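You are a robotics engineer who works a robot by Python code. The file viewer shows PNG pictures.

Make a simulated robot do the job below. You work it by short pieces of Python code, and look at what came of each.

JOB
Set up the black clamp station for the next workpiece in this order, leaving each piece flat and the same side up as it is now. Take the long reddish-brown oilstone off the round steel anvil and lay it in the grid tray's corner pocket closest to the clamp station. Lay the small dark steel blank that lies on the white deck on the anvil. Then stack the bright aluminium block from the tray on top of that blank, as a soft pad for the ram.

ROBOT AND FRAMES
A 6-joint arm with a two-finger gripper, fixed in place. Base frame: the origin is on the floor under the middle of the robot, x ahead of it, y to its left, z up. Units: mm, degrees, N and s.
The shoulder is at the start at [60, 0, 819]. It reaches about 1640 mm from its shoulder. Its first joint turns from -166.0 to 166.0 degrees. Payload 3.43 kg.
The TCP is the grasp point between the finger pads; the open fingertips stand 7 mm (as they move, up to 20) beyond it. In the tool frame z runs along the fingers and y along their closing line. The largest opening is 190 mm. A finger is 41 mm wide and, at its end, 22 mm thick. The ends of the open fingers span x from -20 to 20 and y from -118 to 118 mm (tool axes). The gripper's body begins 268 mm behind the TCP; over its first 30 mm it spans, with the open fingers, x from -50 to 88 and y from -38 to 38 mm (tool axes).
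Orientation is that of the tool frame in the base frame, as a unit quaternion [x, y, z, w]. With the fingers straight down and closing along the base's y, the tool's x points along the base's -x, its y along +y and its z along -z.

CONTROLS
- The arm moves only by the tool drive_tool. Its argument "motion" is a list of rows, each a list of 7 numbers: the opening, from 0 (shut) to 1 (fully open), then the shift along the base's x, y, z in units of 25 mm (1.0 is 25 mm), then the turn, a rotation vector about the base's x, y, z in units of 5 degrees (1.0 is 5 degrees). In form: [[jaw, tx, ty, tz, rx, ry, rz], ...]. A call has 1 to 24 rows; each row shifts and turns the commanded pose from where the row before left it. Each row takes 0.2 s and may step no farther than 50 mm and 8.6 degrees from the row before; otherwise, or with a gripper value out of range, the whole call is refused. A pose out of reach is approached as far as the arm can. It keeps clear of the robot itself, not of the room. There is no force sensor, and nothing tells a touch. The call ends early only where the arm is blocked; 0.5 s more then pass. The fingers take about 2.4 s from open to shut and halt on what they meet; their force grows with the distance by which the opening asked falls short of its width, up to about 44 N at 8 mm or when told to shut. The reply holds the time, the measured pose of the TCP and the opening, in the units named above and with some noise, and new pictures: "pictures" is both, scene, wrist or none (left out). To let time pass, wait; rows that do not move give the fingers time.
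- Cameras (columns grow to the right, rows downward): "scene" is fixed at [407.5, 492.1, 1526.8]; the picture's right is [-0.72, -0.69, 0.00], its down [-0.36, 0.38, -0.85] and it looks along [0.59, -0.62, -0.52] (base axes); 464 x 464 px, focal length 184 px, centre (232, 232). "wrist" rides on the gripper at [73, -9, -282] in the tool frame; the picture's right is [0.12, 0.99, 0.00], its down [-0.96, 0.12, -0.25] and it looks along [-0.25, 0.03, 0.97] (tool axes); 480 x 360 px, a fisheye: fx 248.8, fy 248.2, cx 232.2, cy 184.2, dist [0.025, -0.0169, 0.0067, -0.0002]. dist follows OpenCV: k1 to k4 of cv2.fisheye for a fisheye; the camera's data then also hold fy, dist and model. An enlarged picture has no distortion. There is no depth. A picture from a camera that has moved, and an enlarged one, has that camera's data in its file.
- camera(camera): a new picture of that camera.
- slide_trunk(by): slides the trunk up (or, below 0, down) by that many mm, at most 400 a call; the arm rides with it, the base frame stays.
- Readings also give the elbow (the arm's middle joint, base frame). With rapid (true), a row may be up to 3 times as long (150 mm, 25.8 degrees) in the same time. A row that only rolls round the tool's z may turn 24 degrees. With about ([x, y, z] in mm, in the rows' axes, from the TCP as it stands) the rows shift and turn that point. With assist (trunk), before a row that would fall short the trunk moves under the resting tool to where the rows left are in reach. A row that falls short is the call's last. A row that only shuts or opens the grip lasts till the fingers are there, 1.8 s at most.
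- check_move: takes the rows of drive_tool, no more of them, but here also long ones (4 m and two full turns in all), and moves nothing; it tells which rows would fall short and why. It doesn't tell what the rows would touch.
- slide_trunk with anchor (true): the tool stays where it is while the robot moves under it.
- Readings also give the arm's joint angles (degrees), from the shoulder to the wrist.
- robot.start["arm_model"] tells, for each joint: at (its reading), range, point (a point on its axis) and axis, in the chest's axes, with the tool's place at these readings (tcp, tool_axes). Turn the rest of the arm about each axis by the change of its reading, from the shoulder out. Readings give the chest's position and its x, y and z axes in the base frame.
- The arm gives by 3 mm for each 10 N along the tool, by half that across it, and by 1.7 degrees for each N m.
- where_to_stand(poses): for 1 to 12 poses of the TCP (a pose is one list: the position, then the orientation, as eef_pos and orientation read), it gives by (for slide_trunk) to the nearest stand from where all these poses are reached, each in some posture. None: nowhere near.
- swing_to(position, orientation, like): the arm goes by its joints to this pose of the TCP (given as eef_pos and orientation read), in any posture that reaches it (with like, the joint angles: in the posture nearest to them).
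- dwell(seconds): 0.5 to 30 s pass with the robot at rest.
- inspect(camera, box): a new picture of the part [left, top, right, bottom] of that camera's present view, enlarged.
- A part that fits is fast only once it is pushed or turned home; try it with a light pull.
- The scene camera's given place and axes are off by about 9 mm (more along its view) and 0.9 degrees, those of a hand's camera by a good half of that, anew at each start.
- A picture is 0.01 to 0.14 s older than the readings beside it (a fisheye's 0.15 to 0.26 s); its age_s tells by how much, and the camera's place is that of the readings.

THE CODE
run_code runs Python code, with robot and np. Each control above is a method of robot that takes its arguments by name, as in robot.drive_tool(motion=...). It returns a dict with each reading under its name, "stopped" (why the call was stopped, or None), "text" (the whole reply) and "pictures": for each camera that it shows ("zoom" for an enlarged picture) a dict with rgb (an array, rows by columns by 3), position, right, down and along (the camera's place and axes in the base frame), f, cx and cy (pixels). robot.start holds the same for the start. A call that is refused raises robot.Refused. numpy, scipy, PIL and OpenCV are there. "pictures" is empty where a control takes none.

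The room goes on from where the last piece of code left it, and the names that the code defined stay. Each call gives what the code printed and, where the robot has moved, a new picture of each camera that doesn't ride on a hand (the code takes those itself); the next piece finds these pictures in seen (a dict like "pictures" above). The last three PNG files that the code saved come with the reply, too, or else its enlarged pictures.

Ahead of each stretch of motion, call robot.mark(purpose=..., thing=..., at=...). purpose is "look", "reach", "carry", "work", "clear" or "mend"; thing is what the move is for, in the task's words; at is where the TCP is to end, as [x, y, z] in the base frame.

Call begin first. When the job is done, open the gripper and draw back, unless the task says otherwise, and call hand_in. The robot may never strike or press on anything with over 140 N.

Request:
begin()

```text
The code runs in /workdir/runs/start0.
time_s: 0.0
eef_pos: [545.6, 221.3, 1363.4]
orientation: [0.002, 1.0, 0.0, 0.0]
gripper_width: 190.0
joint angles: [-24.4, 3.2, 0.0, 62.4, 0.0, 114.4, 24.5]
elbow: [137.0, 33.6, 1524.7]
trunk travel left (down, up): [-194.0, 46.0]
chest position: [0.4, 0.0, 818.2]
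chest axes: [[1.0, -0.0002, 0.0], [0.0002, 1.0, -0.0001], [0.0, 0.0001, 1.0]]
at 0 s; pictures: scene
```

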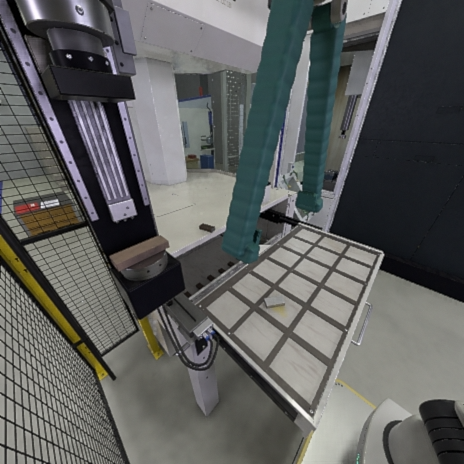

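```python
import numpy as np
from PIL import Image
print({k:v for k,v in robot.start.items() if k not in('pictures',)})
r=robot.camera(camera='wrist')
w0=r['pictures']['wrist']
print({k:v for k,v in w0.items() if k!='rgb'})
Image.fromarray(w0['rgb']).resize((960,720),Image.LANCZOS).save('w0.png')
r=robot.camera(camera='scene'); s0=r['pictures']['scene']
print({k:v for k,v in s0.items() if k!='rgb'})
Image.fromarray(s0['rgb']).resize((1392,1392),Image.LANCZOS).save('s0.png')
```

```text
{'stopped': None, 'text': 'time_s: 0.0\neef_pos: [545.6, 221.3, 1363.4]\norientation: [0.002, 1.0, 0.0, 0.0]\ngripper_width: 190.0\njoint angles: [-24.4, 3.2, 0.0, 62.4, 0.0, 114.4, 24.5]\nelbow: [137.0, 33.6, 1524.7]\ntrunk travel left (down, up): [-194.0, 46.0]\nchest position: [0.4, 0.0, 818.2]\nchest axes: [[1.0, -0.0002, 0.0], [0.0002, 1.0, -0.0001], [0.0, 0.0001, 1.0]]', 'time_s': 0.0, 'eef_pos': [545.6, 221.3, 1363.4], 'orientation': [0.002, 1.0, 0.0, 0.0], 'gripper_width': 190.0, 'joint angles': [-24.4, 3.2, 0.0, 62.4, 0.0, 114.4, 24.5], 'elbow': [137.0, 33.6, 1524.7], 'trunk travel left (down, up)': [-194.0, 46.0], 'chest position': [0.4, 0.0, 818.2], 'chest axes': [[1.0, -0.0002, 0.0], [0.0002, 1.0, -0.0001], [0.0, 0.0001, 1.0]], 'arm_model': {'at': [-24.43, 3.18, 0.0, 62.45, 0.01, 114.37, 24.47], 'range': [[-164.0, 164.0], [-84.0, 118.0], [0.0, 0.0], [2.0, 147.0], [-164.0, 164.0], [-115.0, 115.0], [-172.0, 172.0]], 'point': [[60.0, -0.1, -214.3], [60.0, -0.1, 0.1], [70.7, 4.8, 212.0], [139.0, 35.7, 704.0], [257.1, 89.4, 815.0], [546.0, 220.6, 958.8], [546.0, 220.6, 888.8]], 'axis': [[0.0, 0.0001, -1.0], [-0.4136, 0.9105, 0.0001], [0.0, 0.0, 0.0], [-0.4136, 0.9105, 0.0001], [0.8293, 0.3767, 0.4127], [-0.4137, 0.9104, 0.0003], [-0.0001, 0.0002, -1.0]], 'slides': [False, False, False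, False, False, False, False], 'tcp': [546.0, 220.7, 543.8], 'tool_axes': [[-1.0, 0.0007, 0.0001], [0.0007, 1.0, 0.0002], [-0.0001, 0.0002, -1.0]]}}
{'position': array([ 472.1,  211.1, 1643.4]), 'right': array([-1.178e-01,  9.930e-01,  4.000e-04]), 'down': array([0.9622, 0.114 , 0.2473]), 'along': array([ 0.2455,  0.0296, -0.9689]), 'f': 248.8, 'cx': 232.2, 'cy': 184.2, 'fy': 248.2, 'dist': array([ 0.025 , -0.0169,  0.0067, -0.0002]), 'model': 'fisheye', 'age_s': 0.212}
{'position': array([ 407.5,  492.1, 1526.8]), 'right': array([-0.7226, -0.6912,  0.    ]), 'down': array([-0.3617,  0.3781, -0.8522]), 'along': array([ 0.589 , -0.6158, -0.5233]), 'f': 184.2, 'cx': 232.0, 'cy': 232.0, 'age_s': 0.078}
at 0 s; pictures: w0.png, s0.png
```

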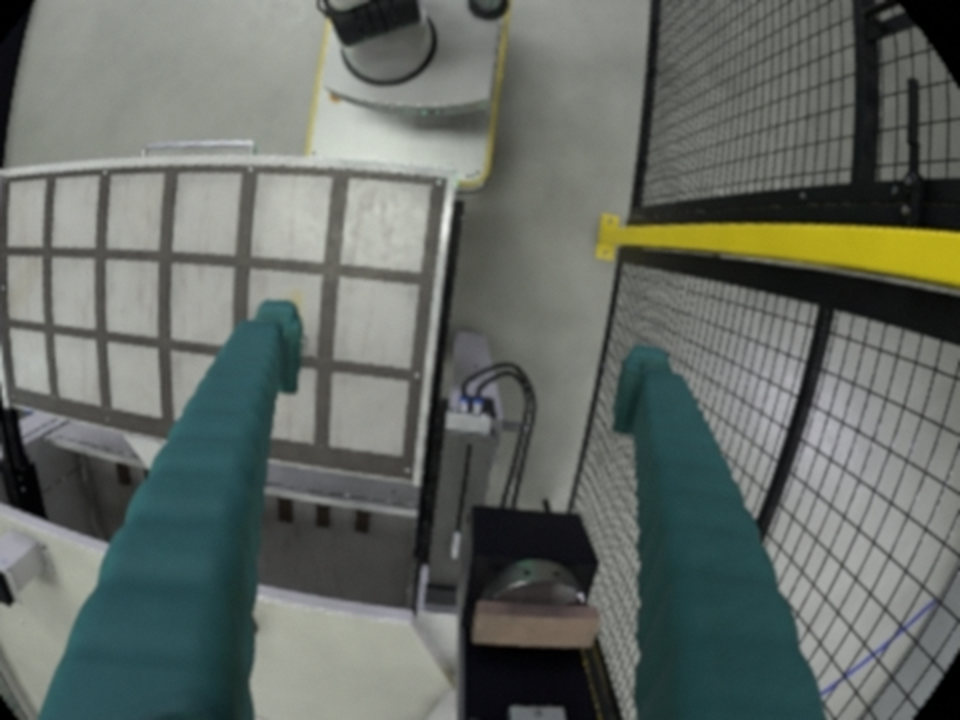

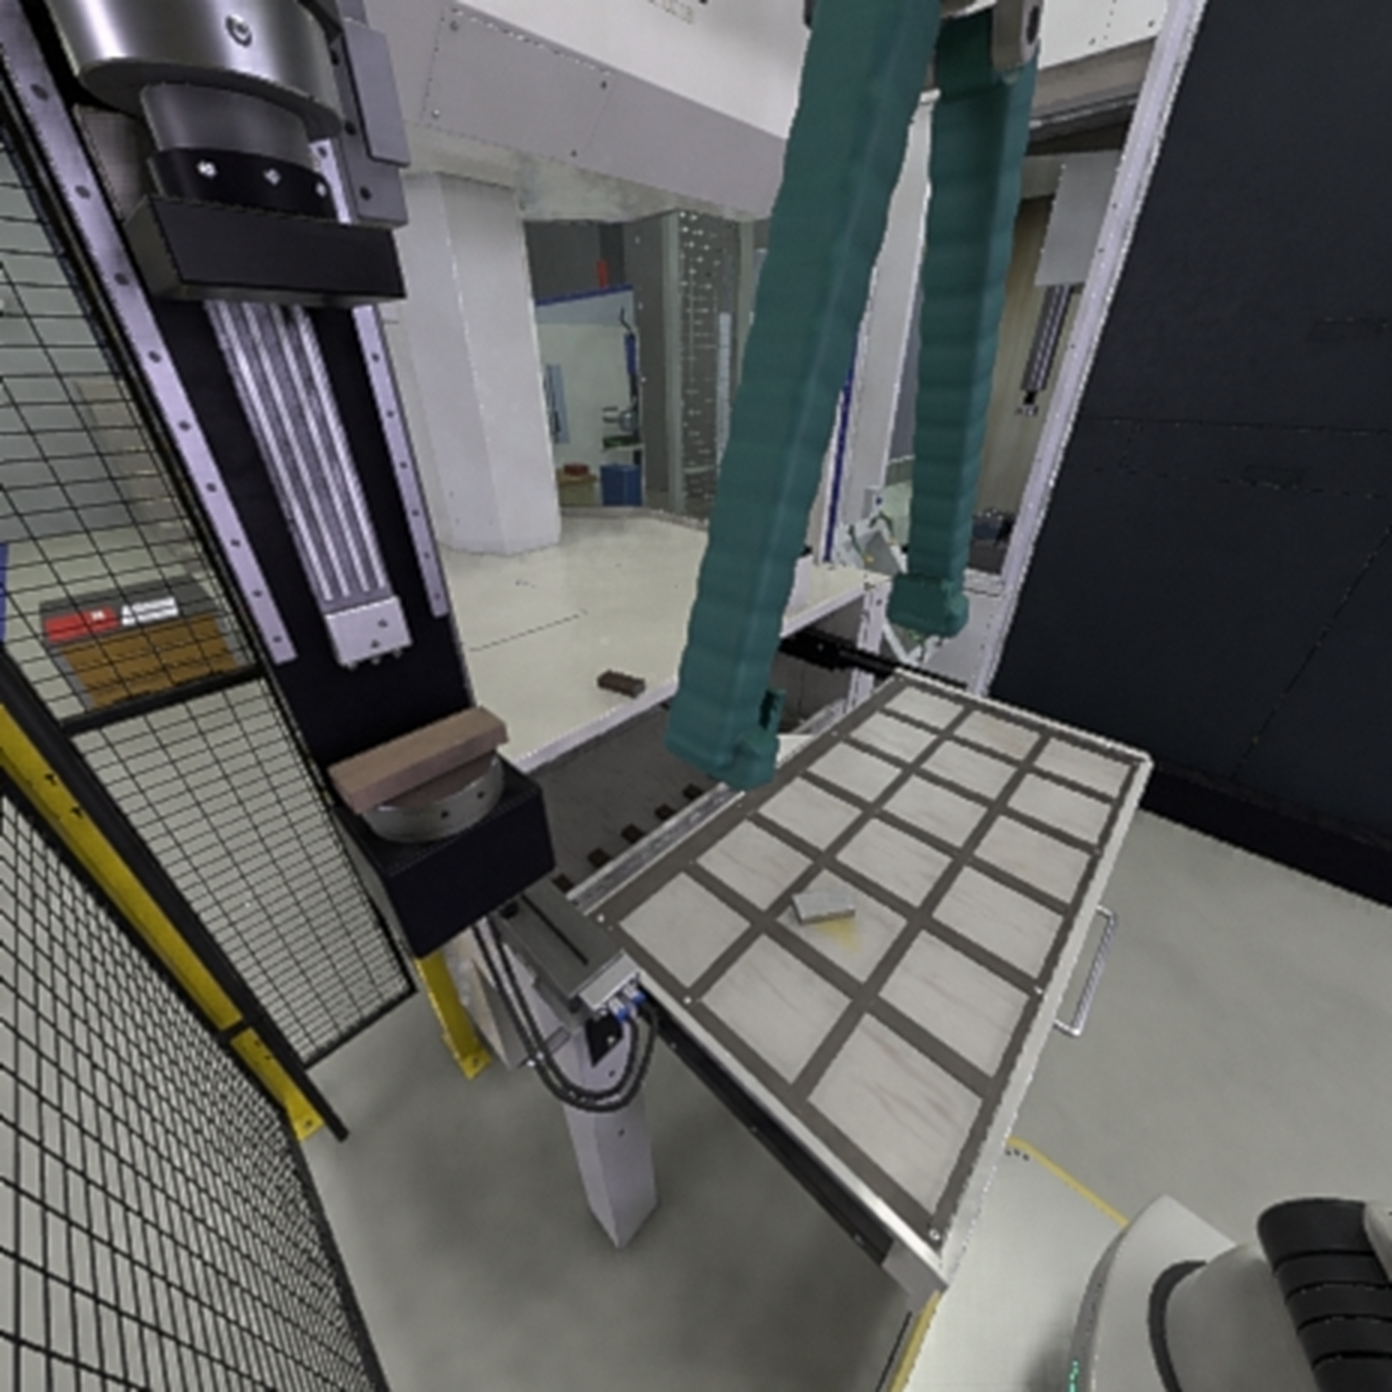

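```python
def zoom(cam,box,name=None):
    r=robot.inspect(camera=cam,box=box)
    p=r['pictures']['zoom']
    if name: Image.fromarray(p['rgb']).save(name)
    print(name,p['rgb'].shape,{k:v for k,v in p.items() if k!='rgb'})
    return p
zs1=zoom('scene',[100,220,190,310],'zs1.png')
zw1=zoom('wrist',[220,250,320,350],'zw1.png')
zs2=zoom('scene',[180,200,260,280],'zs2.png')
```

```text
zs1.png (464, 464, 3) {'position': array([ 407.5,  492.1, 1526.8]), 'right': array([-0.7226, -0.6912,  0.    ]), 'down': array([-0.3617,  0.3781, -0.8522]), 'along': array([ 0.589 , -0.6158, -0.5233]), 'f': 949.6, 'cx': 680.5, 'cy': 61.9, 'age_s': 0.078}
zw1.png (480, 480, 3) {'position': array([ 472.1,  211.1, 1643.4]), 'right': array([-1.178e-01,  9.930e-01,  4.000e-04]), 'down': array([0.9622, 0.114 , 0.2473]), 'along': array([ 0.2455,  0.0296, -0.9689]), 'f': 873.5, 'cx': 75.4, 'cy': -237.0, 'age_s': 0.212}
zs2.png (464, 464, 3) {'position': array([ 407.5,  492.1, 1526.8]), 'right': array([-0.7226, -0.6912,  0.    ]), 'down': array([-0.3617,  0.3781, -0.8522]), 'along': array([ 0.589 , -0.6158, -0.5233]), 'f': 1068.3, 'cx': 301.6, 'cy': 185.6, 'age_s': 0.078}
at 0 s; pictures: zs1.png, zw1.png, zs2.png
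```

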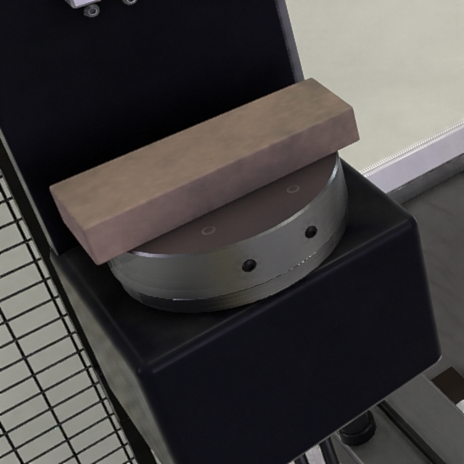

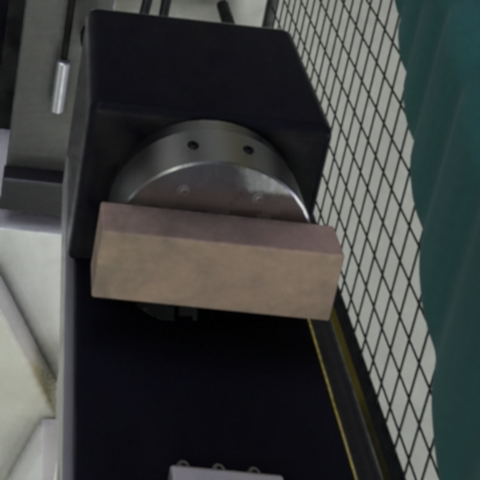

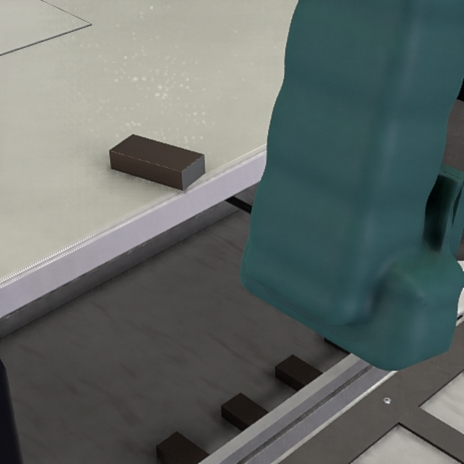

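```python
zs3=zoom('scene',[190,255,290,355],'zs3.png')
zw2=zoom('wrist',[110,70,250,250],'zw2.png')
zs4=zoom('scene',[250,280,310,330],'zs4.png')
```

```text
zs3.png (464, 464, 3) {'position': array([ 407.5,  492.1, 1526.8]), 'right': array([-0.7226, -0.6912,  0.    ]), 'down': array([-0.3617,  0.3781, -0.8522]), 'along': array([ 0.589 , -0.6158, -0.5233]), 'f': 854.6, 'cx': 194.9, 'cy': -106.7, 'age_s': 0.078}
zw2.png (480, 480, 3) {'position': array([ 472.1,  211.1, 1643.4]), 'right': array([-1.178e-01,  9.930e-01,  4.000e-04]), 'down': array([0.9622, 0.114 , 0.2473]), 'along': array([ 0.2455,  0.0296, -0.9689]), 'f': 576.2, 'cx': 383.4, 'cy': 310.2, 'age_s': 0.212}
zs4.png (464, 464, 3) {'position': array([ 407.5,  492.1, 1526.8]), 'right': array([-0.7226, -0.6912,  0.    ]), 'down': array([-0.3617,  0.3781, -0.8522]), 'along': array([ 0.589 , -0.6158, -0.5233]), 'f': 1424.4, 'cx': -139.2, 'cy': -332.5, 'age_s': 0.078}
at 0 s; pictures: zs3.png, zw2.png, zs4.png
```

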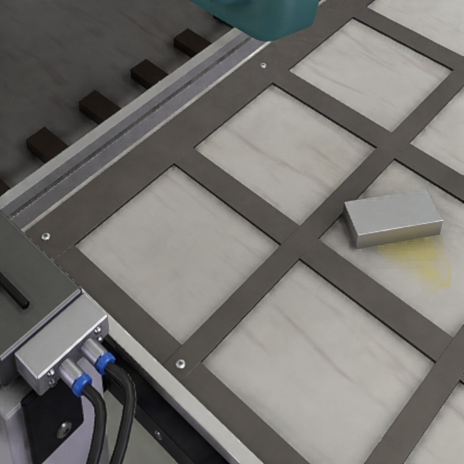

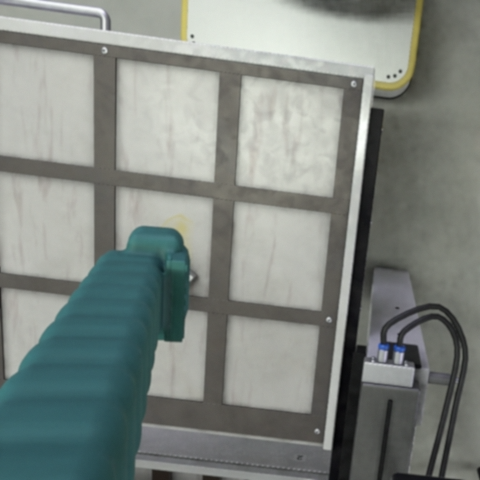

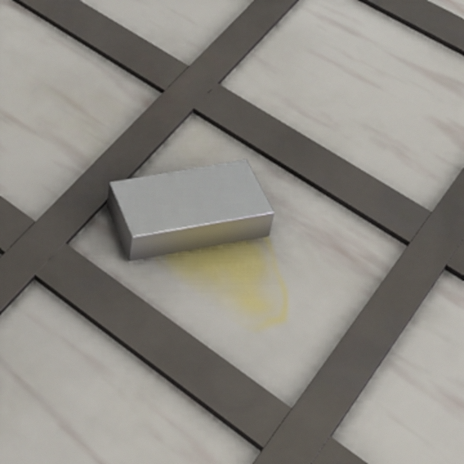

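```python
import cv2
def ray(p,u,v):
    if p.get('model')=='fisheye':
        K=np.array([[p['f'],0,p['cx']],[0,p['fy'],p['cy']],[0,0,1.]])
        xy=cv2.fisheye.undistortPoints(np.array([[[u,v]]],float),K,np.array(p['dist'],float))[0,0]
        x,y=xy
    else:
        x=(u-p['cx'])/p['f']; y=(v-p['cy'])/p.get('fy',p['f'])
    d=x*np.array(p['right'])+y*np.array(p['down'])+np.array(p['along'])
    return np.array(p['position'],float),d/np.linalg.norm(d)
def tri(*obs):
    A=np.zeros((3,3));b=np.zeros(3);R=[]
    for p,u,v in obs:
        o,d=ray(p,u,v);M=np.eye(3)-np.outer(d,d);A+=M;b+=M@o;R.append((o,M))
    X=np.linalg.solve(A,b)
    return X,[round(float(np.linalg.norm(M@(X-o))),1) for o,M in R]
def onz(p,u,v,z):
    o,d=ray(p,u,v);return o+d*(z-o[2])/d[2]
def proj(p,X):
    d=np.array(X,float)-np.array(p['position']);c=np.array([d@p['right'],d@p['down'],d@p['along']])
    if p.get('model')=='fisheye':
        K=np.array([[p['f'],0,p['cx']],[0,p['fy'],p['cy']],[0,0,1.]])
        return cv2.fisheye.projectPoints(c.reshape(1,1,3),np.zeros(3),np.zeros(3),K,np.array(p['dist'],float))[0][0,0]
    return np.array([p['cx']+p['f']*c[0]/c[2],p['cy']+p.get('fy',p['f'])*c[1]/c[2]])
np.set_printoptions(precision=1,suppress=True)
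pairs={'stone top far +y':((50,186),(329,319)),'stone top near +y':((84,230),(343,254)),'stone top near -y':((353,107),(99,229)),'stone top far -y':((311,78),(92,295)),
'stone bot near +y':((97,264),(334,229)),'stone bot near -y':((359,139),(101,203)),
'anvil screw +y':((209,230),(258,198)),'anvil screw -y':((293,188),(184,189)),'hole +y':((250,265),(248,150)),'hole -y':((311,232),(193,145)),
'blk corner +y':((143,371),(329,130)),'blk corner -y':((414,219),(96,104))}
for k,(a,b) in pairs.items(): print(k,*tri((zs1,*a),(zw1,*b)))
pairs={'screw corner':((46,236),(317,431)),'screw2':((181,364),(329,319)),'pk far +y':((75,245),(311,413)),'pk near +y':((178,344),(320,325)),'pk near -y':((279,243),(229,316)),'pk far -y':((174,165),(223,404)),
'pk2 far -y':((300,259),(230,300)),'pk2 far +y':((202,363),(322,309))}
for k,(a,b) in pairs.items(): print(k,*tri((zs3,*a),(zw2,*b)))
```

```text
stone top far +y [ 938.4  433.4 1191.1] [5.6, 5.6]
stone top near +y [ 888.7  432.9 1189.6] [5.3, 5.3]
stone top near -y [ 887.7  277.6 1190.9] [5.8, 5.8]
stone top far -y [ 937.7  279.4 1191. ] [5.6, 5.6]
stone bot near +y [ 890.5  433.9 1165.8] [4.5, 4.5]
stone bot near -y [ 887.2  279.1 1168. ] [5.0, 5.0]
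anvil screw +y [ 873.5  380.6 1165.6] [5.1, 5.1]
anvil screw -y [ 870.8  331.3 1167.9] [5.4, 5.4]
hole +y [ 849.5  372.7 1149.9] [4.5, 4.5]
hole -y [ 849.7  335.8 1150.4] [4.5, 4.5]
blk corner +y [ 853.5  438.1 1115.1] [5.0, 5.0]
blk corner -y [ 848.  272. 1121.] [5.0, 5.0]
screw corner [969.7 148.1 664.3] [5.5, 5.5]
screw2 [749.4 149.6 671.3] [4.1, 4.1]
pk far +y [933.  134.3 668.9] [5.6, 5.6]
pk near +y [764.8 135.6 669.5] [6.3, 6.3]
pk near -y [761.9 -22.1 680.9] [4.3, 4.3]
pk far -y [935.1 -27.7 665.9] [5.1, 5.1]
pk2 far -y [732.6 -21.9 681.3] [3.7, 3.7]
pk2 far +y [732.  136.4 677. ] [4.8, 4.8]
at 0 s; pictures: none, as the robot has not moved
```

```python
zs5=zoom('scene',[0,0,160,160],'zs5.png')
zs6=zoom('scene',[40,140,200,300],'zs6.png')
zw3=zoom('wrist',[0,200,260,360],'zw3.png')
```

```text
zs5.png (464, 464, 3) {'position': array([ 407.5,  492.1, 1526.8]), 'right': array([-0.7, -0.7,  0. ]), 'down': array([-0.4,  0.4, -0.9]), 'along': array([ 0.6, -0.6, -0.5]), 'f': 534.1, 'cx': 672.8, 'cy': 672.8, 'age_s': 0.078}
zs6.png (464, 464, 3) {'position': array([ 407.5,  492.1, 1526.8]), 'right': array([-0.7, -0.7,  0. ]), 'down': array([-0.4,  0.4, -0.9]), 'along': array([ 0.6, -0.6, -0.5]), 'f': 534.1, 'cx': 556.8, 'cy': 266.8, 'age_s': 0.078}
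zw3.png (480, 480, 3) {'position': array([ 472.1,  211.1, 1643.4]), 'right': array([-0.1,  1. ,  0. ]), 'down': array([1. , 0.1, 0.2]), 'along': array([ 0.2,  0. , -1. ]), 'f': 210.6, 'cx': 451.6, 'cy': 28.0, 'age_s': 0.212}
at 0 s; pictures: zs5.png, zs6.png, zw3.png
```

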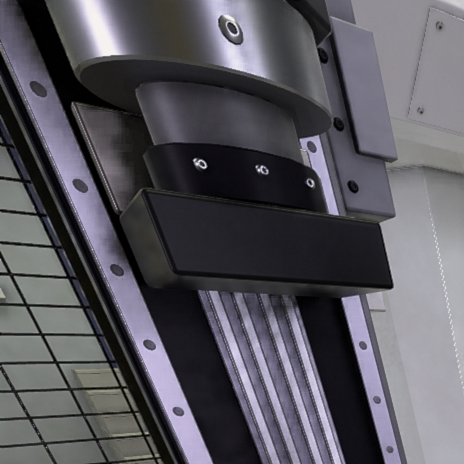

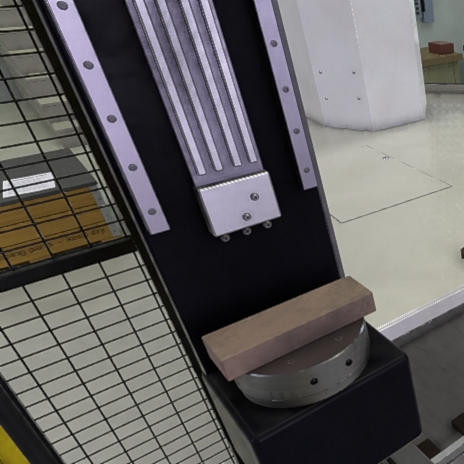

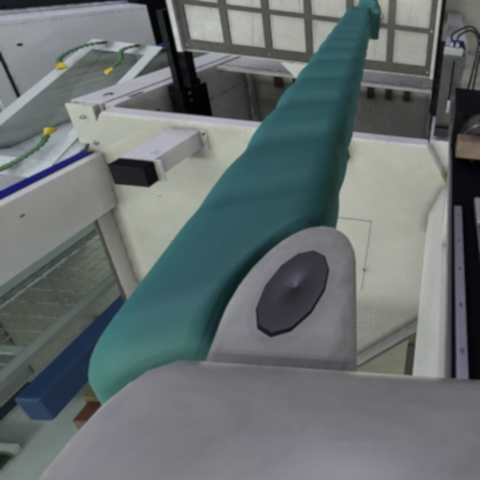

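```python
np.set_printoptions(precision=3,suppress=True)
def onx(p,u,v,x):
    o,d=ray(p,u,v);return o+d*(x-o[0])/d[0]
def ony(p,u,v,y):
    o,d=ray(p,u,v);return o+d*(y-o[1])/d[1]
for x in (860,880,900):
    print(x,onx(zs5,178,273,x),onx(zs5,393,288,x),onx(zs5,144,189,x),onx(zs5,379,222,x))
print('big cyl', [onx(zs5,200,62,x) for x in (820,840,860)])
print('cyl end', tri((zs6,198,187),(zw1,282,478)),tri((zs6,268,172),(zw1,170,472)))
print('cyl screws', tri((zs6,225,238),(zw1,255,470)),tri((zs6,247,231),(zw1,219,467)),tri((zs6,268,225),(zw1,183,464)))
print('column', onx(zs6,168,230,990),onx(zs6,316,187,990))
print(proj(zs6,[913,356,1191]))
for z in (800,850,900,950):
    print(z,onz(zs2,133,135,z),onz(zs2,110,151,z),onz(zs2,182,170,z),onz(zs2,205,154,z))
```

```text
860 [ 860.     415.611 1560.715] [ 860.    298.26 1560.21] [ 860.     416.146 1595.738] [ 860.     297.789 1595.453]
880 [ 880.     412.231 1562.214] [ 880.     289.692 1561.687] [ 880.     412.788 1598.785] [ 880.     289.2   1598.487]
900 [ 900.     408.85  1563.713] [ 900.     281.124 1563.164] [ 900.     409.431 1601.831] [ 900.     280.612 1601.522]
big cyl [array([ 820.   ,  382.507, 1640.149]), array([ 840.   ,  377.193, 1645.644]), array([ 860.  ,  371.88, 1651.14])]
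cyl end (array([ 922.192,  381.88 , 1325.051]), [24.3, 24.3]) (array([ 925.09 ,  323.844, 1323.114]), [22.1, 22.1])
cyl screws (array([ 975.37 ,  377.345, 1263.981]), [6.7, 6.7]) (array([ 975.111,  356.293, 1264.188]), [6.5, 6.5]) (array([ 975.569,  335.407, 1263.572]), [6.1, 6.1])
column [ 990.     421.231 1289.402] [ 990.     275.254 1288.724]
[296.876 316.513]
800 [1491.334 -297.438  800.   ] [1478.294 -246.987  800.   ] [1368.085 -281.768  800.   ] [1377.904 -331.575  800.   ]
850 [1416.772 -243.122  850.   ] [1404.629 -196.141  850.   ] [1302.002 -228.53   850.   ] [1311.145 -274.911  850.   ]
900 [1342.21  -188.806  900.   ] [1330.964 -145.296  900.   ] [1235.919 -175.292  900.   ] [1244.387 -218.246  900.   ]
950 [1267.648 -134.49   950.   ] [1257.299  -94.451  950.   ] [1169.836 -122.054  950.   ] [1177.628 -161.582  950.   ]
at 0 s; pictures: none, as the robot has not moved
```

```python
zw4=zoom('wrist',[110,260,240,360],'zw4.png')
zs7=zoom('scene',[150,190,310,310],'zs7.png')
zw5=zoom('wrist',[0,180,110,320],'zw5.png')
```

```text
zw4.png (480, 480, 3) {'position': array([ 472.1,  211.1, 1643.4]), 'right': array([-0.118,  0.993,  0.   ]), 'down': array([0.962, 0.114, 0.247]), 'along': array([ 0.245,  0.03 , -0.969]), 'f': 696.9, 'cx': 453.5, 'cy': -197.1, 'age_s': 0.212}
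zs7.png (464, 464, 3) {'position': array([ 407.5,  492.1, 1526.8]), 'right': array([-0.723, -0.691,  0.   ]), 'down': array([-0.362,  0.378, -0.852]), 'along': array([ 0.589, -0.616, -0.523]), 'f': 534.1, 'cx': 237.8, 'cy': 179.8, 'age_s': 0.078}
zw5.png (480, 480, 3) {'position': array([ 472.1,  211.1, 1643.4]), 'right': array([-0.118,  0.993,  0.   ]), 'down': array([0.962, 0.114, 0.247]), 'along': array([ 0.245,  0.03 , -0.969]), 'f': 468.3, 'cx': 729.0, 'cy': 31.6, 'age_s': 0.212}
at 0 s; pictures: zw4.png, zs7.png, zw5.png
```

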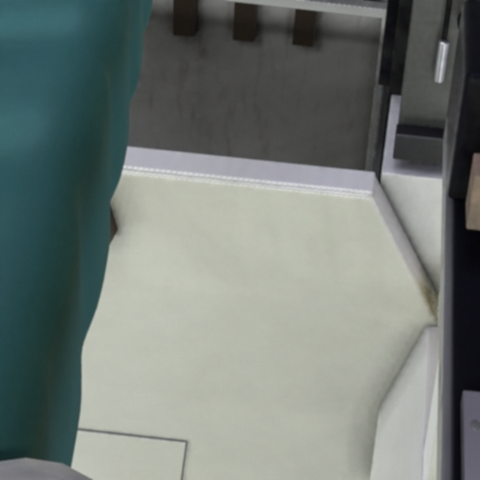

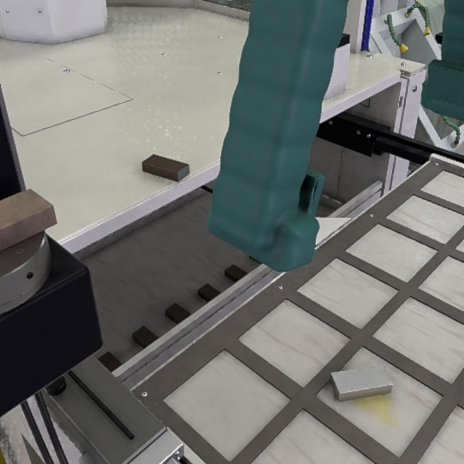

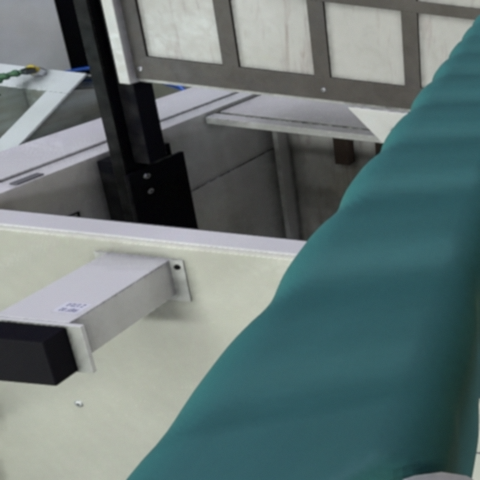

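```python
print('hatch',tri((zs7,24,135),(zw4,187,441)))
X,_=tri((zs7,24,135),(zw4,187,441))
z=X[2]
print(onz(zs2,110,167,z),onz(zs2,183,190,z),onz(zs2,205,171,z))
print('edge',onz(zs2,0,285,z),onz(zs2,264,148,z), onz(zw4,125,170,z),onz(zw4,372,194,z))
print('blank in wrist',onz(zw4,117,227,z))
print('tray block',[onz(zs4,u,v,672) for u,v in ((130,259),(271,235))],[onz(zs4,u,v,697) for u,v in ((109,182),(247,161),(274,211),(132,233))])
print(robot.start['arm_model'])
```

```text
hatch (array([1695.791,  -40.133,  877.295]), [9.2, 9.2])
[1333.475 -144.572  877.295] [1230.747 -170.594  877.295] [1244.41  -216.83   877.295]
edge [1225.964   76.609  877.295] [1233.246 -304.176  877.295] [1209.944 -134.518  877.295] [1209.69   190.289  877.295]
blank in wrist [1303.09  -144.998  877.295]
tray block [array([702.021, -82.278, 672.   ]), array([ 642.096, -165.932,  672.   ])] [array([ 739.413, -106.618,  697.   ]), array([ 678.944, -189.344,  697.   ]), array([ 643.56 , -165.152,  697.   ]), array([703.95 , -83.127, 697.   ])]
{'at': [-24.43, 3.18, 0.0, 62.45, 0.01, 114.37, 24.47], 'range': [[-164.0, 164.0], [-84.0, 118.0], [0.0, 0.0], [2.0, 147.0], [-164.0, 164.0], [-115.0, 115.0], [-172.0, 172.0]], 'point': [[60.0, -0.1, -214.3], [60.0, -0.1, 0.1], [70.7, 4.8, 212.0], [139.0, 35.7, 704.0], [257.1, 89.4, 815.0], [546.0, 220.6, 958.8], [546.0, 220.6, 888.8]], 'axis': [[0.0, 0.0001, -1.0], [-0.4136, 0.9105, 0.0001], [0.0, 0.0, 0.0], [-0.4136, 0.9105, 0.0001], [0.8293, 0.3767, 0.4127], [-0.4137, 0.9104, 0.0003], [-0.0001, 0.0002, -1.0]], 'slides': [False, False, False, False, False, False, False], 'tcp': [546.0, 220.7, 543.8], 'tool_axes': [[-1.0, 0.0007, 0.0001], [0.0007, 1.0, 0.0002], [-0.0001, 0.0002, -1.0]]}
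at 0 s; pictures: none, as the robot has not moved
```

```python
zf1=zoom('scene',[205,170,335,280],'zf1.png')
zf2=zoom('wrist',[100,135,180,215],'zf2.png')
zf3=zoom('wrist',[285,155,365,235],'zf3.png')
for sy in (-1,1):
  for y in (95,118):
    for x in (-20,20):
        X=np.array([545.6+x,221.3+sy*y,1363.4-7])
        print(sy*y,x,proj(zf1,X),proj(zf2 if sy<0 else zf3,X))
```

```text
zf1.png (464, 464, 3) {'position': array([ 407.5,  492.1, 1526.8]), 'right': array([-0.723, -0.691,  0.   ]), 'down': array([-0.362,  0.378, -0.852]), 'along': array([ 0.589, -0.616, -0.523]), 'f': 657.4, 'cx': 96.4, 'cy': 257.0, 'age_s': 0.078}
zf2.png (480, 480, 3) {'position': array([ 472.1,  211.1, 1643.4]), 'right': array([-0.118,  0.993,  0.   ]), 'down': array([0.962, 0.114, 0.247]), 'along': array([ 0.245,  0.03 , -0.969]), 'f': 1266.8, 'cx': 749.5, 'cy': 292.7, 'age_s': 0.212}
zf3.png (480, 480, 3) {'position': array([ 472.1,  211.1, 1643.4]), 'right': array([-0.118,  0.993,  0.   ]), 'down': array([0.962, 0.114, 0.247]), 'along': array([ 0.245,  0.03 , -0.969]), 'f': 1261.7, 'cx': -272.1, 'cy': 177.7, 'age_s': 0.212}
-95 -20 [383.167 195.691] [351.847 164.727]
-95 20 [319.965 175.898] [344.932 332.265]
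-118 -20 [399.214 183.513] [250.453 152.892]
-118 20 [337.239 165.065] [246.866 321.203]
95 -20 [185.47  345.711] [148.205 145.529]
95 20 [112.849 305.782] [115.087 306.231]
118 -20 [149.123 373.293] [244.915 156.818]
118 20 [ 75.878 328.967] [208.756 316.797]
at 0 s; pictures: zf1.png, zf2.png, zf3.png
```

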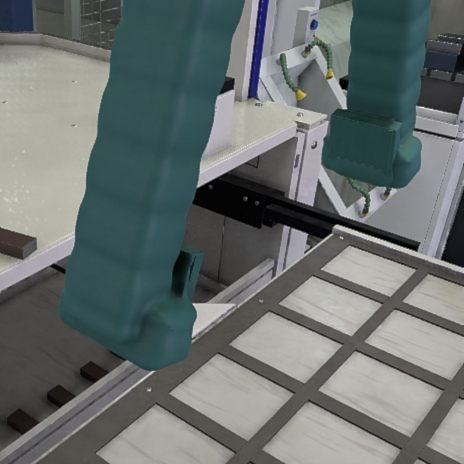

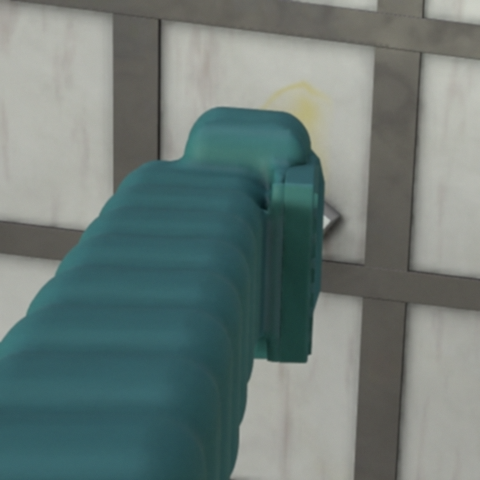

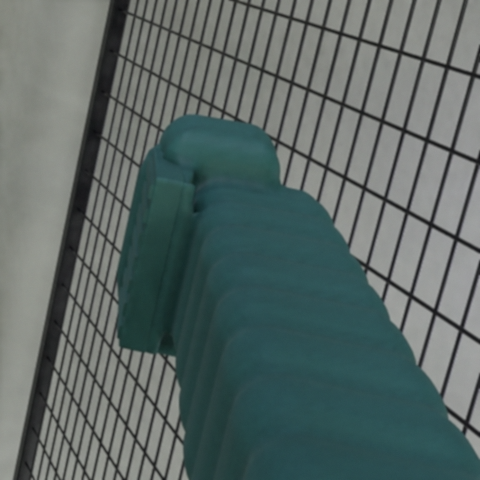

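```python
from scipy.spatial.transform import Rotation as Rot, Slerp
R0=Rot.from_quat([0,1,0,0])
def ori(yaw,tilt): # tilt: fingers lean toward the yaw direction (away from the wrist)
    return Rot.from_euler('z',yaw,degrees=True)*Rot.from_euler('y',-tilt,degrees=True)*R0
print(ori(0,30).as_matrix())
state={'p':np.array(robot.start['eef_pos'],float),'R':Rot.from_quat(robot.start['orientation']),'jaw':1.0}
def plan(wps,step=35.,astep=6.,jaw=None,blend=0.35,p0=None,Rs=None,nmin=2):
    """wps: list of (pos,Rot); smooth path through (corner-cutting) waypoints"""
    P=[state['p'] if p0 is None else np.array(p0,float)]+[np.array(w[0],float) for w in wps]
    Q=[state['R'] if Rs is None else Rs]+[w[1] for w in wps]
    L=[max(np.linalg.norm(P[i+1]-P[i])/step,np.degrees((Q[i+1]*Q[i].inv()).magnitude())/astep,1e-6) for i in range(len(wps))]
    S=np.r_[0,np.cumsum(L)]
    sl=Slerp(S,Rot.concatenate(Q))
    P=np.array(P)
    def pos(s):
        base=np.array([np.interp(s,S,P[:,k]) for k in range(3)])
        for i in range(1,len(S)-1):
            h=blend*min(L[i-1],L[i])
            if abs(s-S[i])<h:
                dv=(P[i+1]-P[i])/L[i]-(P[i]-P[i-1])/L[i-1]
                base=base+dv*(h-abs(s-S[i]))**2/(4*h)
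        return base
    n=max(nmin,int(np.ceil(S[-1]+1.5)))
    w=np.ones(n)
    if n>=5: w[0]=.45;w[1]=.85;w[-1]=.35;w[-2]=.75
    elif n>=2: w[-1]=.6
    s=np.r_[0,np.cumsum(w)]/w.sum()*S[-1]; s[-1]=S[-1]
    pts=[pos(x) for x in s]; rs=sl(np.clip(s,0,S[-1]))
    j0=state['jaw']; j1=j0 if jaw is None else jaw
    rows=[]
    for i in range(n):
        rows.append([float(j1)]+list((pts[i+1]-pts[i])/25)+list(np.degrees((rs[i+1]*rs[i].inv()).as_rotvec())/5))
    return [[float(x) for x in r] for r in rows],P[-1],Q[-1],pts
def show(r):
    print({k:r[k] for k in ('time_s','eef_pos','orientation','gripper_width','joint angles','elbow','trunk travel left (down, up)','stopped') if k in r})
def go(wps,pictures='wrist',**kw):
    rows,p,R,_=plan(wps,**kw)
    for i in range(0,len(rows),24):
        last=i+24>=len(rows)
        r=robot.drive_tool(motion=rows[i:i+24],pictures=pictures if last else 'none')
        if r['stopped']:
            show(r);print(r['text']);state['p']=np.array(r['eef_pos']);state['R']=Rot.from_quat(r['orientation']);return r
    state['p']=p;state['R']=R;state['jaw']=rows[-1][0]
    show(r);print('err',np.array(r['eef_pos'])-p,np.degrees((Rot.from_quat(r['orientation'])*R.inv()).as_rotvec()))
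    return r
Rg=ori(0,30); zt=Rg.apply([0,0,1])
pre=np.array([913,356,1188])-115*zt
rows,_,_,pts=plan([(pre,Rg)])
print(len(rows),pre)
print(robot.check_move(motion=rows)['text'])
```

```text
[[-0.866  0.     0.5  ]
 [ 0.     1.     0.   ]
 [-0.5    0.    -0.866]]
12 [ 855.5    356.    1287.593]
every row is in reach
at 0 s; pictures: scene
```

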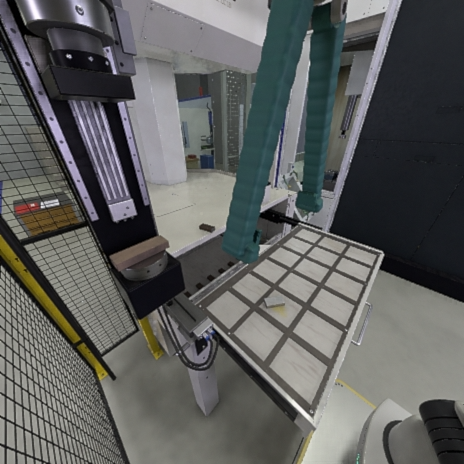

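```python
robot.mark(purpose='reach',thing='oilstone',at=[913,356,1188])
pre=np.array([913,356,1188])-125*zt
r=go([(pre,Rg)])
def wrist(name=None):
    r=robot.camera(camera='wrist');p=r['pictures']['wrist']
    if name: Image.fromarray(p['rgb']).resize((960,720),Image.LANCZOS).save(name)
    return p
w1=wrist('w1.png')
pose1=(np.array(r['eef_pos']),Rot.from_quat(r['orientation']))
```

```text
{'time_s': 2.9, 'eef_pos': [849.8, 355.8, 1295.2], 'orientation': [-0.003, 0.967, -0.001, 0.256], 'gripper_width': 190.0, 'joint angles': [-31.4, 11.9, 0.0, 66.1, -15.5, 76.5, 31.3], 'elbow': [222.8, 100.2, 1501.3], 'trunk travel left (down, up)': [-194.0, 46.0], 'stopped': None}
err [-0.7   -0.2   -1.053] [-0.2    0.344  0.302]
at 3 s; pictures: scene, w1.png
```

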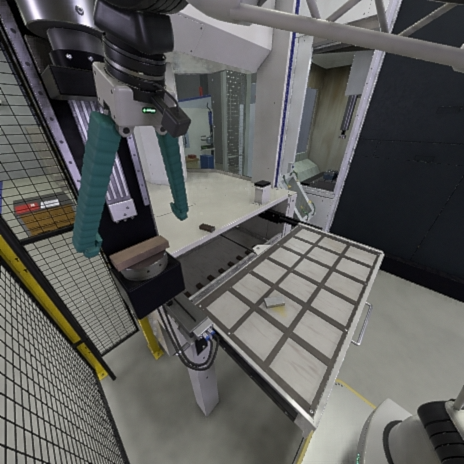

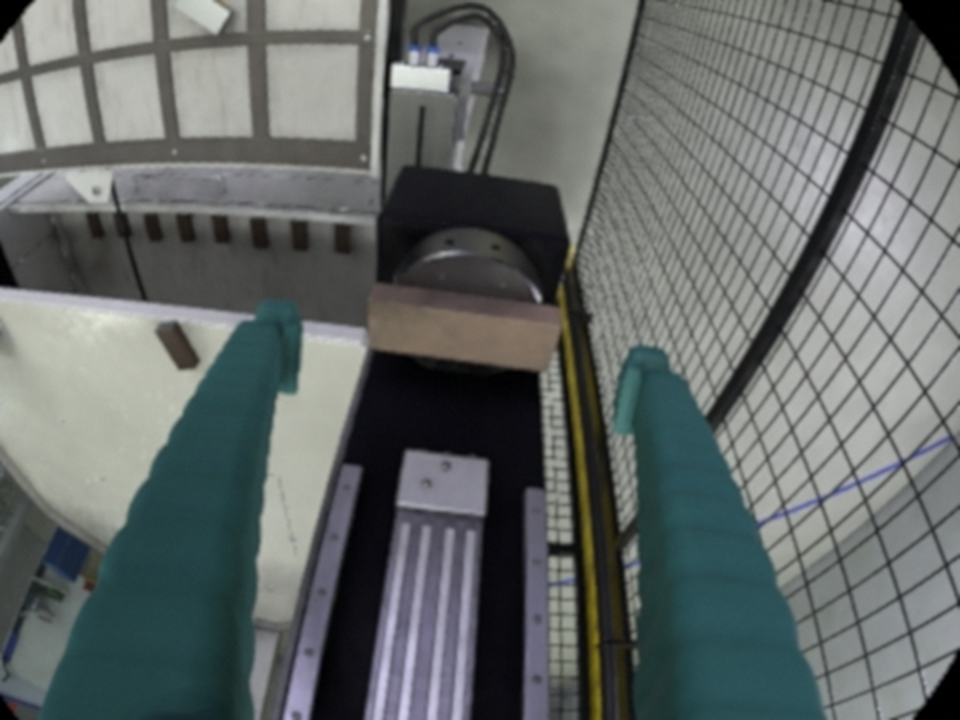

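```python
z1a=zoom('wrist',[175,95,290,210],'z1a.png')
z1b=zoom('wrist',[75,0,200,100],'z1b.png')
z1c=zoom('wrist',[55,140,120,205],'z1c.png')
print(w1['position'],w1['right'],w1['down'],w1['along'])
```

```text
z1a.png (480, 480, 3) {'position': array([ 644.8,  346.7, 1504.4]), 'right': array([-0.108,  0.992, -0.062]), 'down': array([0.71 , 0.121, 0.693]), 'along': array([ 0.695,  0.031, -0.718]), 'f': 979.1, 'cx': 238.5, 'cy': 374.6, 'age_s': 0.182}
z1b.png (480, 480, 3) {'position': array([ 644.8,  346.7, 1504.4]), 'right': array([-0.108,  0.992, -0.062]), 'down': array([0.71 , 0.121, 0.693]), 'along': array([ 0.695,  0.031, -0.718]), 'f': 604.6, 'cx': 561.4, 'cy': 676.5, 'age_s': 0.182}
z1c.png (480, 480, 3) {'position': array([ 644.8,  346.7, 1504.4]), 'right': array([-0.108,  0.992, -0.062]), 'down': array([0.71 , 0.121, 0.693]), 'along': array([ 0.695,  0.031, -0.718]), 'f': 1258.3, 'cx': 1086.2, 'cy': 312.4, 'age_s': 0.182}
[ 644.8  346.7 1504.4] [-0.108  0.992 -0.062] [0.71  0.121 0.693] [ 0.695  0.031 -0.718]
at 3 s; pictures: z1a.png, z1b.png, z1c.png
```

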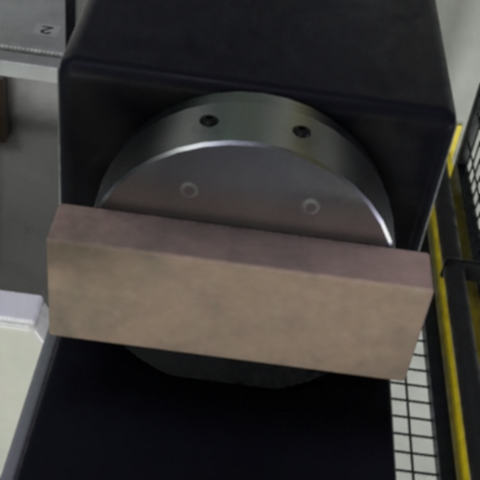

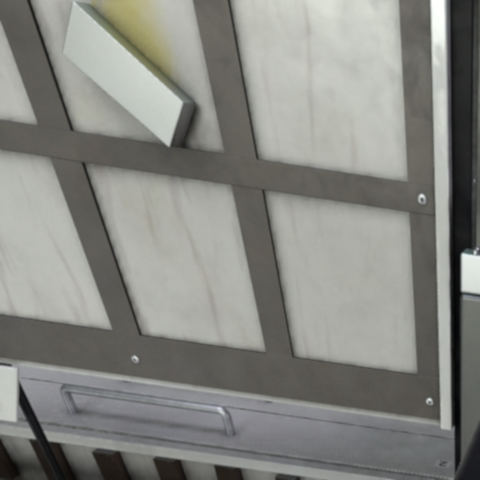

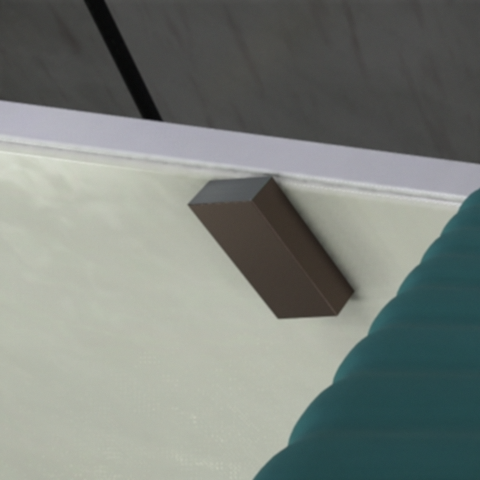

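```python
from scipy.optimize import least_squares
OBS={}
def add(name,*obs):
    OBS.setdefault(name,[]).extend(obs)
for k,(a,b,c) in {'st_tf+':((50,186),(329,319),(405,379)),'st_tn+':((84,230),(343,254),(433,289)),'st_tn-':((353,107),(99,229),(48,238)),'st_tf-':((311,78),(92,295),(50,333)),
 'st_bn+':((97,264),(334,229),(429,253)),'st_bn-':((359,139),(101,203),(61,204)),'as+':((209,230),(258,198),(311,206)),'as-':((293,188),(184,189),(189,190)),'h+':((250,265),(248,150),(302,132)),'h-':((311,232),(193,145),(209,121))}.items():
    add(k,(zs1,*a),(zw1,*b),(z1a,*c))
for k,(a,b,c) in {'sc1':((46,236),(317,431),(429,401)),'sc2':((181,364),(329,319),(422,199)),'pk_f+':((75,245),(311,413),(416,374)),'pk_n+':((178,344),(320,325),(410,211)),'pk_n-':((279,243),(229,316),(264,190)),'pk_f-':((174,165),(223,404),(294,357)),'pk2f-':((300,259),(230,300),(258,158)),'pk2f+':((202,363),(322,309),(407,181))}.items():
    add(k,(zs3,*a),(zw2,*b),(z1b,*c))
add('sc3',(zs3,263,65),(z1b,135,359))
for k,(a,b) in {'bl_tf-':((133,135),(279,318)),'bl_tf+':((110,151),(336,315)),'bl_tn+':((182,170),(253,200)),'bl_tn-':((205,154),(189,205)),'bl_bn+':((183,190),(272,177)),'bl_bf+':((110,167),(355,293)),'bl_bn-':((205,171),(210,180))}.items():
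    add(k,(zs2,*a),(z1c,*b))
for k,(a,b) in {'al_t1':((109,182),(169,146)),'al_t2':((132,233),(184,102)),'al_t3':((274,211),(74,2)),'al_t4':((247,161),(63,52)),'al_b2':((130,259),(195,103))}.items():
    add(k,(zs4,*a),(z1b,*b))
add('hatch',(zs7,24,135),(zw4,187,441))
def isscene(p): return abs(p['position'][0]-407.5)<.01 and abs(p['position'][1]-492.1)<.01
def key(p): return tuple(np.round(p['position'],1))
CAL={'s':np.zeros(6),'w':np.zeros(6),'v':{}}
def corr(p,cal=None):
    cal=cal or CAL
    c=cal['s'] if isscene(p) else cal['w']+cal['v'].get(key(p),np.zeros(6))
    M=np.array([p['right'],p['down'],p['along']],float).T
    M2=M@Rot.from_rotvec(np.radians(c[3:])).as_matrix()
    q=dict(p);q['position']=np.array(p['position'],float)+M@c[:3];q['right'],q['down'],q['along']=M2.T
    return q
def BA(verbose=True,level=()):
    names=list(OBS);views=sorted({key(o[0]) for n in names for o in OBS[n] if not isscene(o[0])})
    X0=np.array([tri(*[(corr(p),u,v) for p,u,v in OBS[n]])[0] for n in names])
    nv=len(views)
    def unpack(x):
        return {'s':x[:6],'w':x[6:12],'v':{k:x[12+6*i:18+6*i] for i,k in enumerate(views)}},x[12+6*nv:].reshape(-1,3)
    def res(x):
        cal,X=unpack(x);cache={};out=[]
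        for n,P in zip(names,X):
            for p,u,v in OBS[n]:
                if id(p) not in cache: cache[id(p)]=corr(p,cal)
                out+=list((proj(cache[id(p)],P)-(u,v))/1.0)
        out+=list(cal['s']/np.array([4,4,7,.55,.55,.55]))+list(cal['w']/np.array([2.5,2.5,4,.3,.3,.3]))
        for k in views: out+=list(cal['v'][k]/np.array([.5,.5,.5,.1,.1,.1]))
        for grp in level:
            z=np.array([X[names.index(g)][2] for g in grp]);out+=list((z-z.mean())/0.4)
        return np.array(out)
    x0=np.r_[CAL['s'],CAL['w'],np.concatenate([CAL['v'].get(k,np.zeros(6)) for k in views]),X0.ravel()]
    s=least_squares(res,x0,loss='soft_l1',f_scale=2.0)
    cal,X=unpack(s.x);CAL.update(cal)
    PT=dict(zip(names,X))
    cov=np.linalg.inv(s.jac.T@s.jac);sd=np.sqrt(np.diag(cov))
    if verbose:
        print('scene',cal['s'],'wrist',cal['w'],'sd',sd[6:12]);[print(k,v) for k,v in cal['v'].items()]
        for i,n in enumerate(names):
            print(n,np.round(PT[n],1),'sd',np.round(sd[12+6*nv+3*i:15+6*nv+3*i],1),[np.round(np.linalg.norm(proj(corr(p),PT[n])-(u,v)),1).item() for p,u,v in OBS[n]])
    return PT
LEVEL=[('st_tf+','st_tn+','st_tn-','st_tf-'),('st_bn+','st_bn-','as+','as-'),('pk_f+','pk_n+','pk_n-','pk_f-','pk2f-','pk2f+'),('sc1','sc2','sc3'),('bl_tf-','bl_tf+','bl_tn+','bl_tn-'),('bl_bn+','bl_bf+','bl_bn-'),('al_t1','al_t2','al_t3','al_t4')]
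PT=BA(level=LEVEL)
```

```text
scene [4.906 2.551 3.346 0.207 0.149 0.337] wrist [ 1.163 -0.423 -3.819 -0.055  0.051 -0.412] sd [2.375 2.069 2.684 0.235 0.18  0.215]
(np.float64(472.1), np.float64(211.1), np.float64(1643.4)) [ 0.228  0.098 -0.188 -0.192  0.036 -0.068]
(np.float64(644.8), np.float64(346.7), np.float64(1504.4)) [-0.18  -0.115  0.132  0.177 -0.03   0.027]
st_tf+ [ 924.3  430.8 1203.1] sd [4.3 3.  4.3] [1.5, 0.8, 0.6]
st_tn+ [ 874.8  430.3 1202.8] sd [3.9 2.9 4.3] [0.1, 1.2, 0.9]
st_tn- [ 875.2  279.3 1202.7] sd [3.6 2.9 4.3] [0.4, 1.8, 0.7]
st_tf- [ 924.5  279.9 1202.9] sd [4.  3.  4.3] [0.9, 0.9, 1.3]
st_bn+ [ 875.6  430.9 1179.5] sd [4.  3.  4.4] [0.3, 2.0, 1.2]
st_bn- [ 875.4  280.  1179.4] sd [3.7 2.9 4.4] [0.1, 1.2, 0.7]
as+ [ 860.2  379.4 1179.2] sd [3.8 2.9 4.4] [0.5, 0.9, 0.3]
as- [ 860.1  331.  1179.3] sd [3.7 2.8 4.4] [0.3, 1.2, 0.6]
h+ [ 837.7  371.7 1162.8] sd [3.7 2.9 4.5] [0.8, 0.7, 0.6]
h- [ 838.7  335.4 1162.5] sd [3.7 2.8 4.6] [0.5, 0.9, 0.4]
sc1 [957.6 152.4 690.4] sd [6.5 4.2 9.8] [0.3, 0.2, 0.3]
sc2 [745.  152.6 690.4] sd [5.1 4.  9.8] [0.0, 0.2, 0.1]
pk_f+ [924.3 137.9 691.9] sd [6.2 4.1 9.5] [0.4, 0.9, 1.0]
pk_n+ [758.1 139.4 691.9] sd [5.2 3.9 9.5] [3.0, 1.0, 1.3]
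pk_n- [759.  -19.3 691.9] sd [5.2 4.7 9.5] [0.9, 1.1, 1.1]
pk_f- [924.8 -18.7 691.8] sd [6.2 4.9 9.5] [1.4, 0.4, 1.0]
pk2f- [731.2 -19.3 691.9] sd [5.1 4.7 9.5] [0.7, 0.8, 0.3]
pk2f+ [730.6 138.3 691.9] sd [5.1 3.9 9.5] [0.5, 1.5, 1.2]
sc3 [ 957.3 -231.6  690.4] sd [6.5 6.9 9.8] [0.4, 0.3]
bl_tf- [1310.4 -177.3  921.2] sd [12.1  9.4 10.4] [0.8, 0.3]
bl_tf+ [1299.8 -135.1  921.2] sd [11.9  8.8 10.4] [0.9, 0.4]
bl_tn+ [1202.3 -158.5  921.3] sd [10.2  8.9 10.4] [2.1, 0.7]
bl_tn- [1213.5 -202.5  921.3] sd [10.4  9.5 10.4] [0.7, 0.3]
bl_bn+ [1196.2 -153.5  903.7] sd [ 9.9  8.5 10.3] [0.7, 0.3]
bl_bf+ [1294.7 -129.2  903.7] sd [11.6  8.4 10.3] [0.4, 0.2]
bl_bn- [1206.3 -196.3  903.7] sd [10.1  9.1 10.3] [0.9, 0.4]
al_t1 [ 730.6 -100.1  713. ] sd [ 5.3  5.3 10. ] [0.5, 0.6]
al_t2 [695.5 -75.7 713.1] sd [ 5.1  5.1 10. ] [1.3, 1.7]
al_t3 [ 637.  -155.8  713. ] sd [ 5.1  5.7 10. ] [0.9, 0.7]
al_t4 [ 671.5 -180.5  713. ] sd [ 5.2  5.9 10. ] [0.7, 0.8]
al_b2 [695.9 -78.4 684.3] sd [ 5.3  5.5 10.6] [0.2, 0.3]
hatch [1635.1  -21.   917.5] sd [17.2  6.4 12.2] [0.2, 0.1]
at 3 s; pictures: none, as the robot has not moved
```

```python
zg1=zoom('scene',[160,185,200,225],'zg1.png')
zg2=zoom('scene',[65,215,115,265],'zg2.png')
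Image.fromarray(zf1['rgb'][90:210,310:430]).resize((720,720),Image.BICUBIC).save('zf1c.png')
print(robot.camera(camera='scene')['text'])
```

```text
zg1.png (464, 464, 3) {'position': array([ 407.5,  492.1, 1526.8]), 'right': array([-0.723, -0.691,  0.   ]), 'down': array([-0.362,  0.378, -0.852]), 'along': array([ 0.589, -0.616, -0.523]), 'f': 2136.6, 'cx': 835.2, 'cy': 545.2, 'age_s': 0.081}
zg2.png (464, 464, 3) {'position': array([ 407.5,  492.1, 1526.8]), 'right': array([-0.723, -0.691,  0.   ]), 'down': array([-0.362,  0.378, -0.852]), 'along': array([ 0.589, -0.616, -0.523]), 'f': 1709.3, 'cx': 1549.8, 'cy': 157.8, 'age_s': 0.081}
taken
at 3 s; pictures: zg1.png, zg2.png, zf1c.png
```

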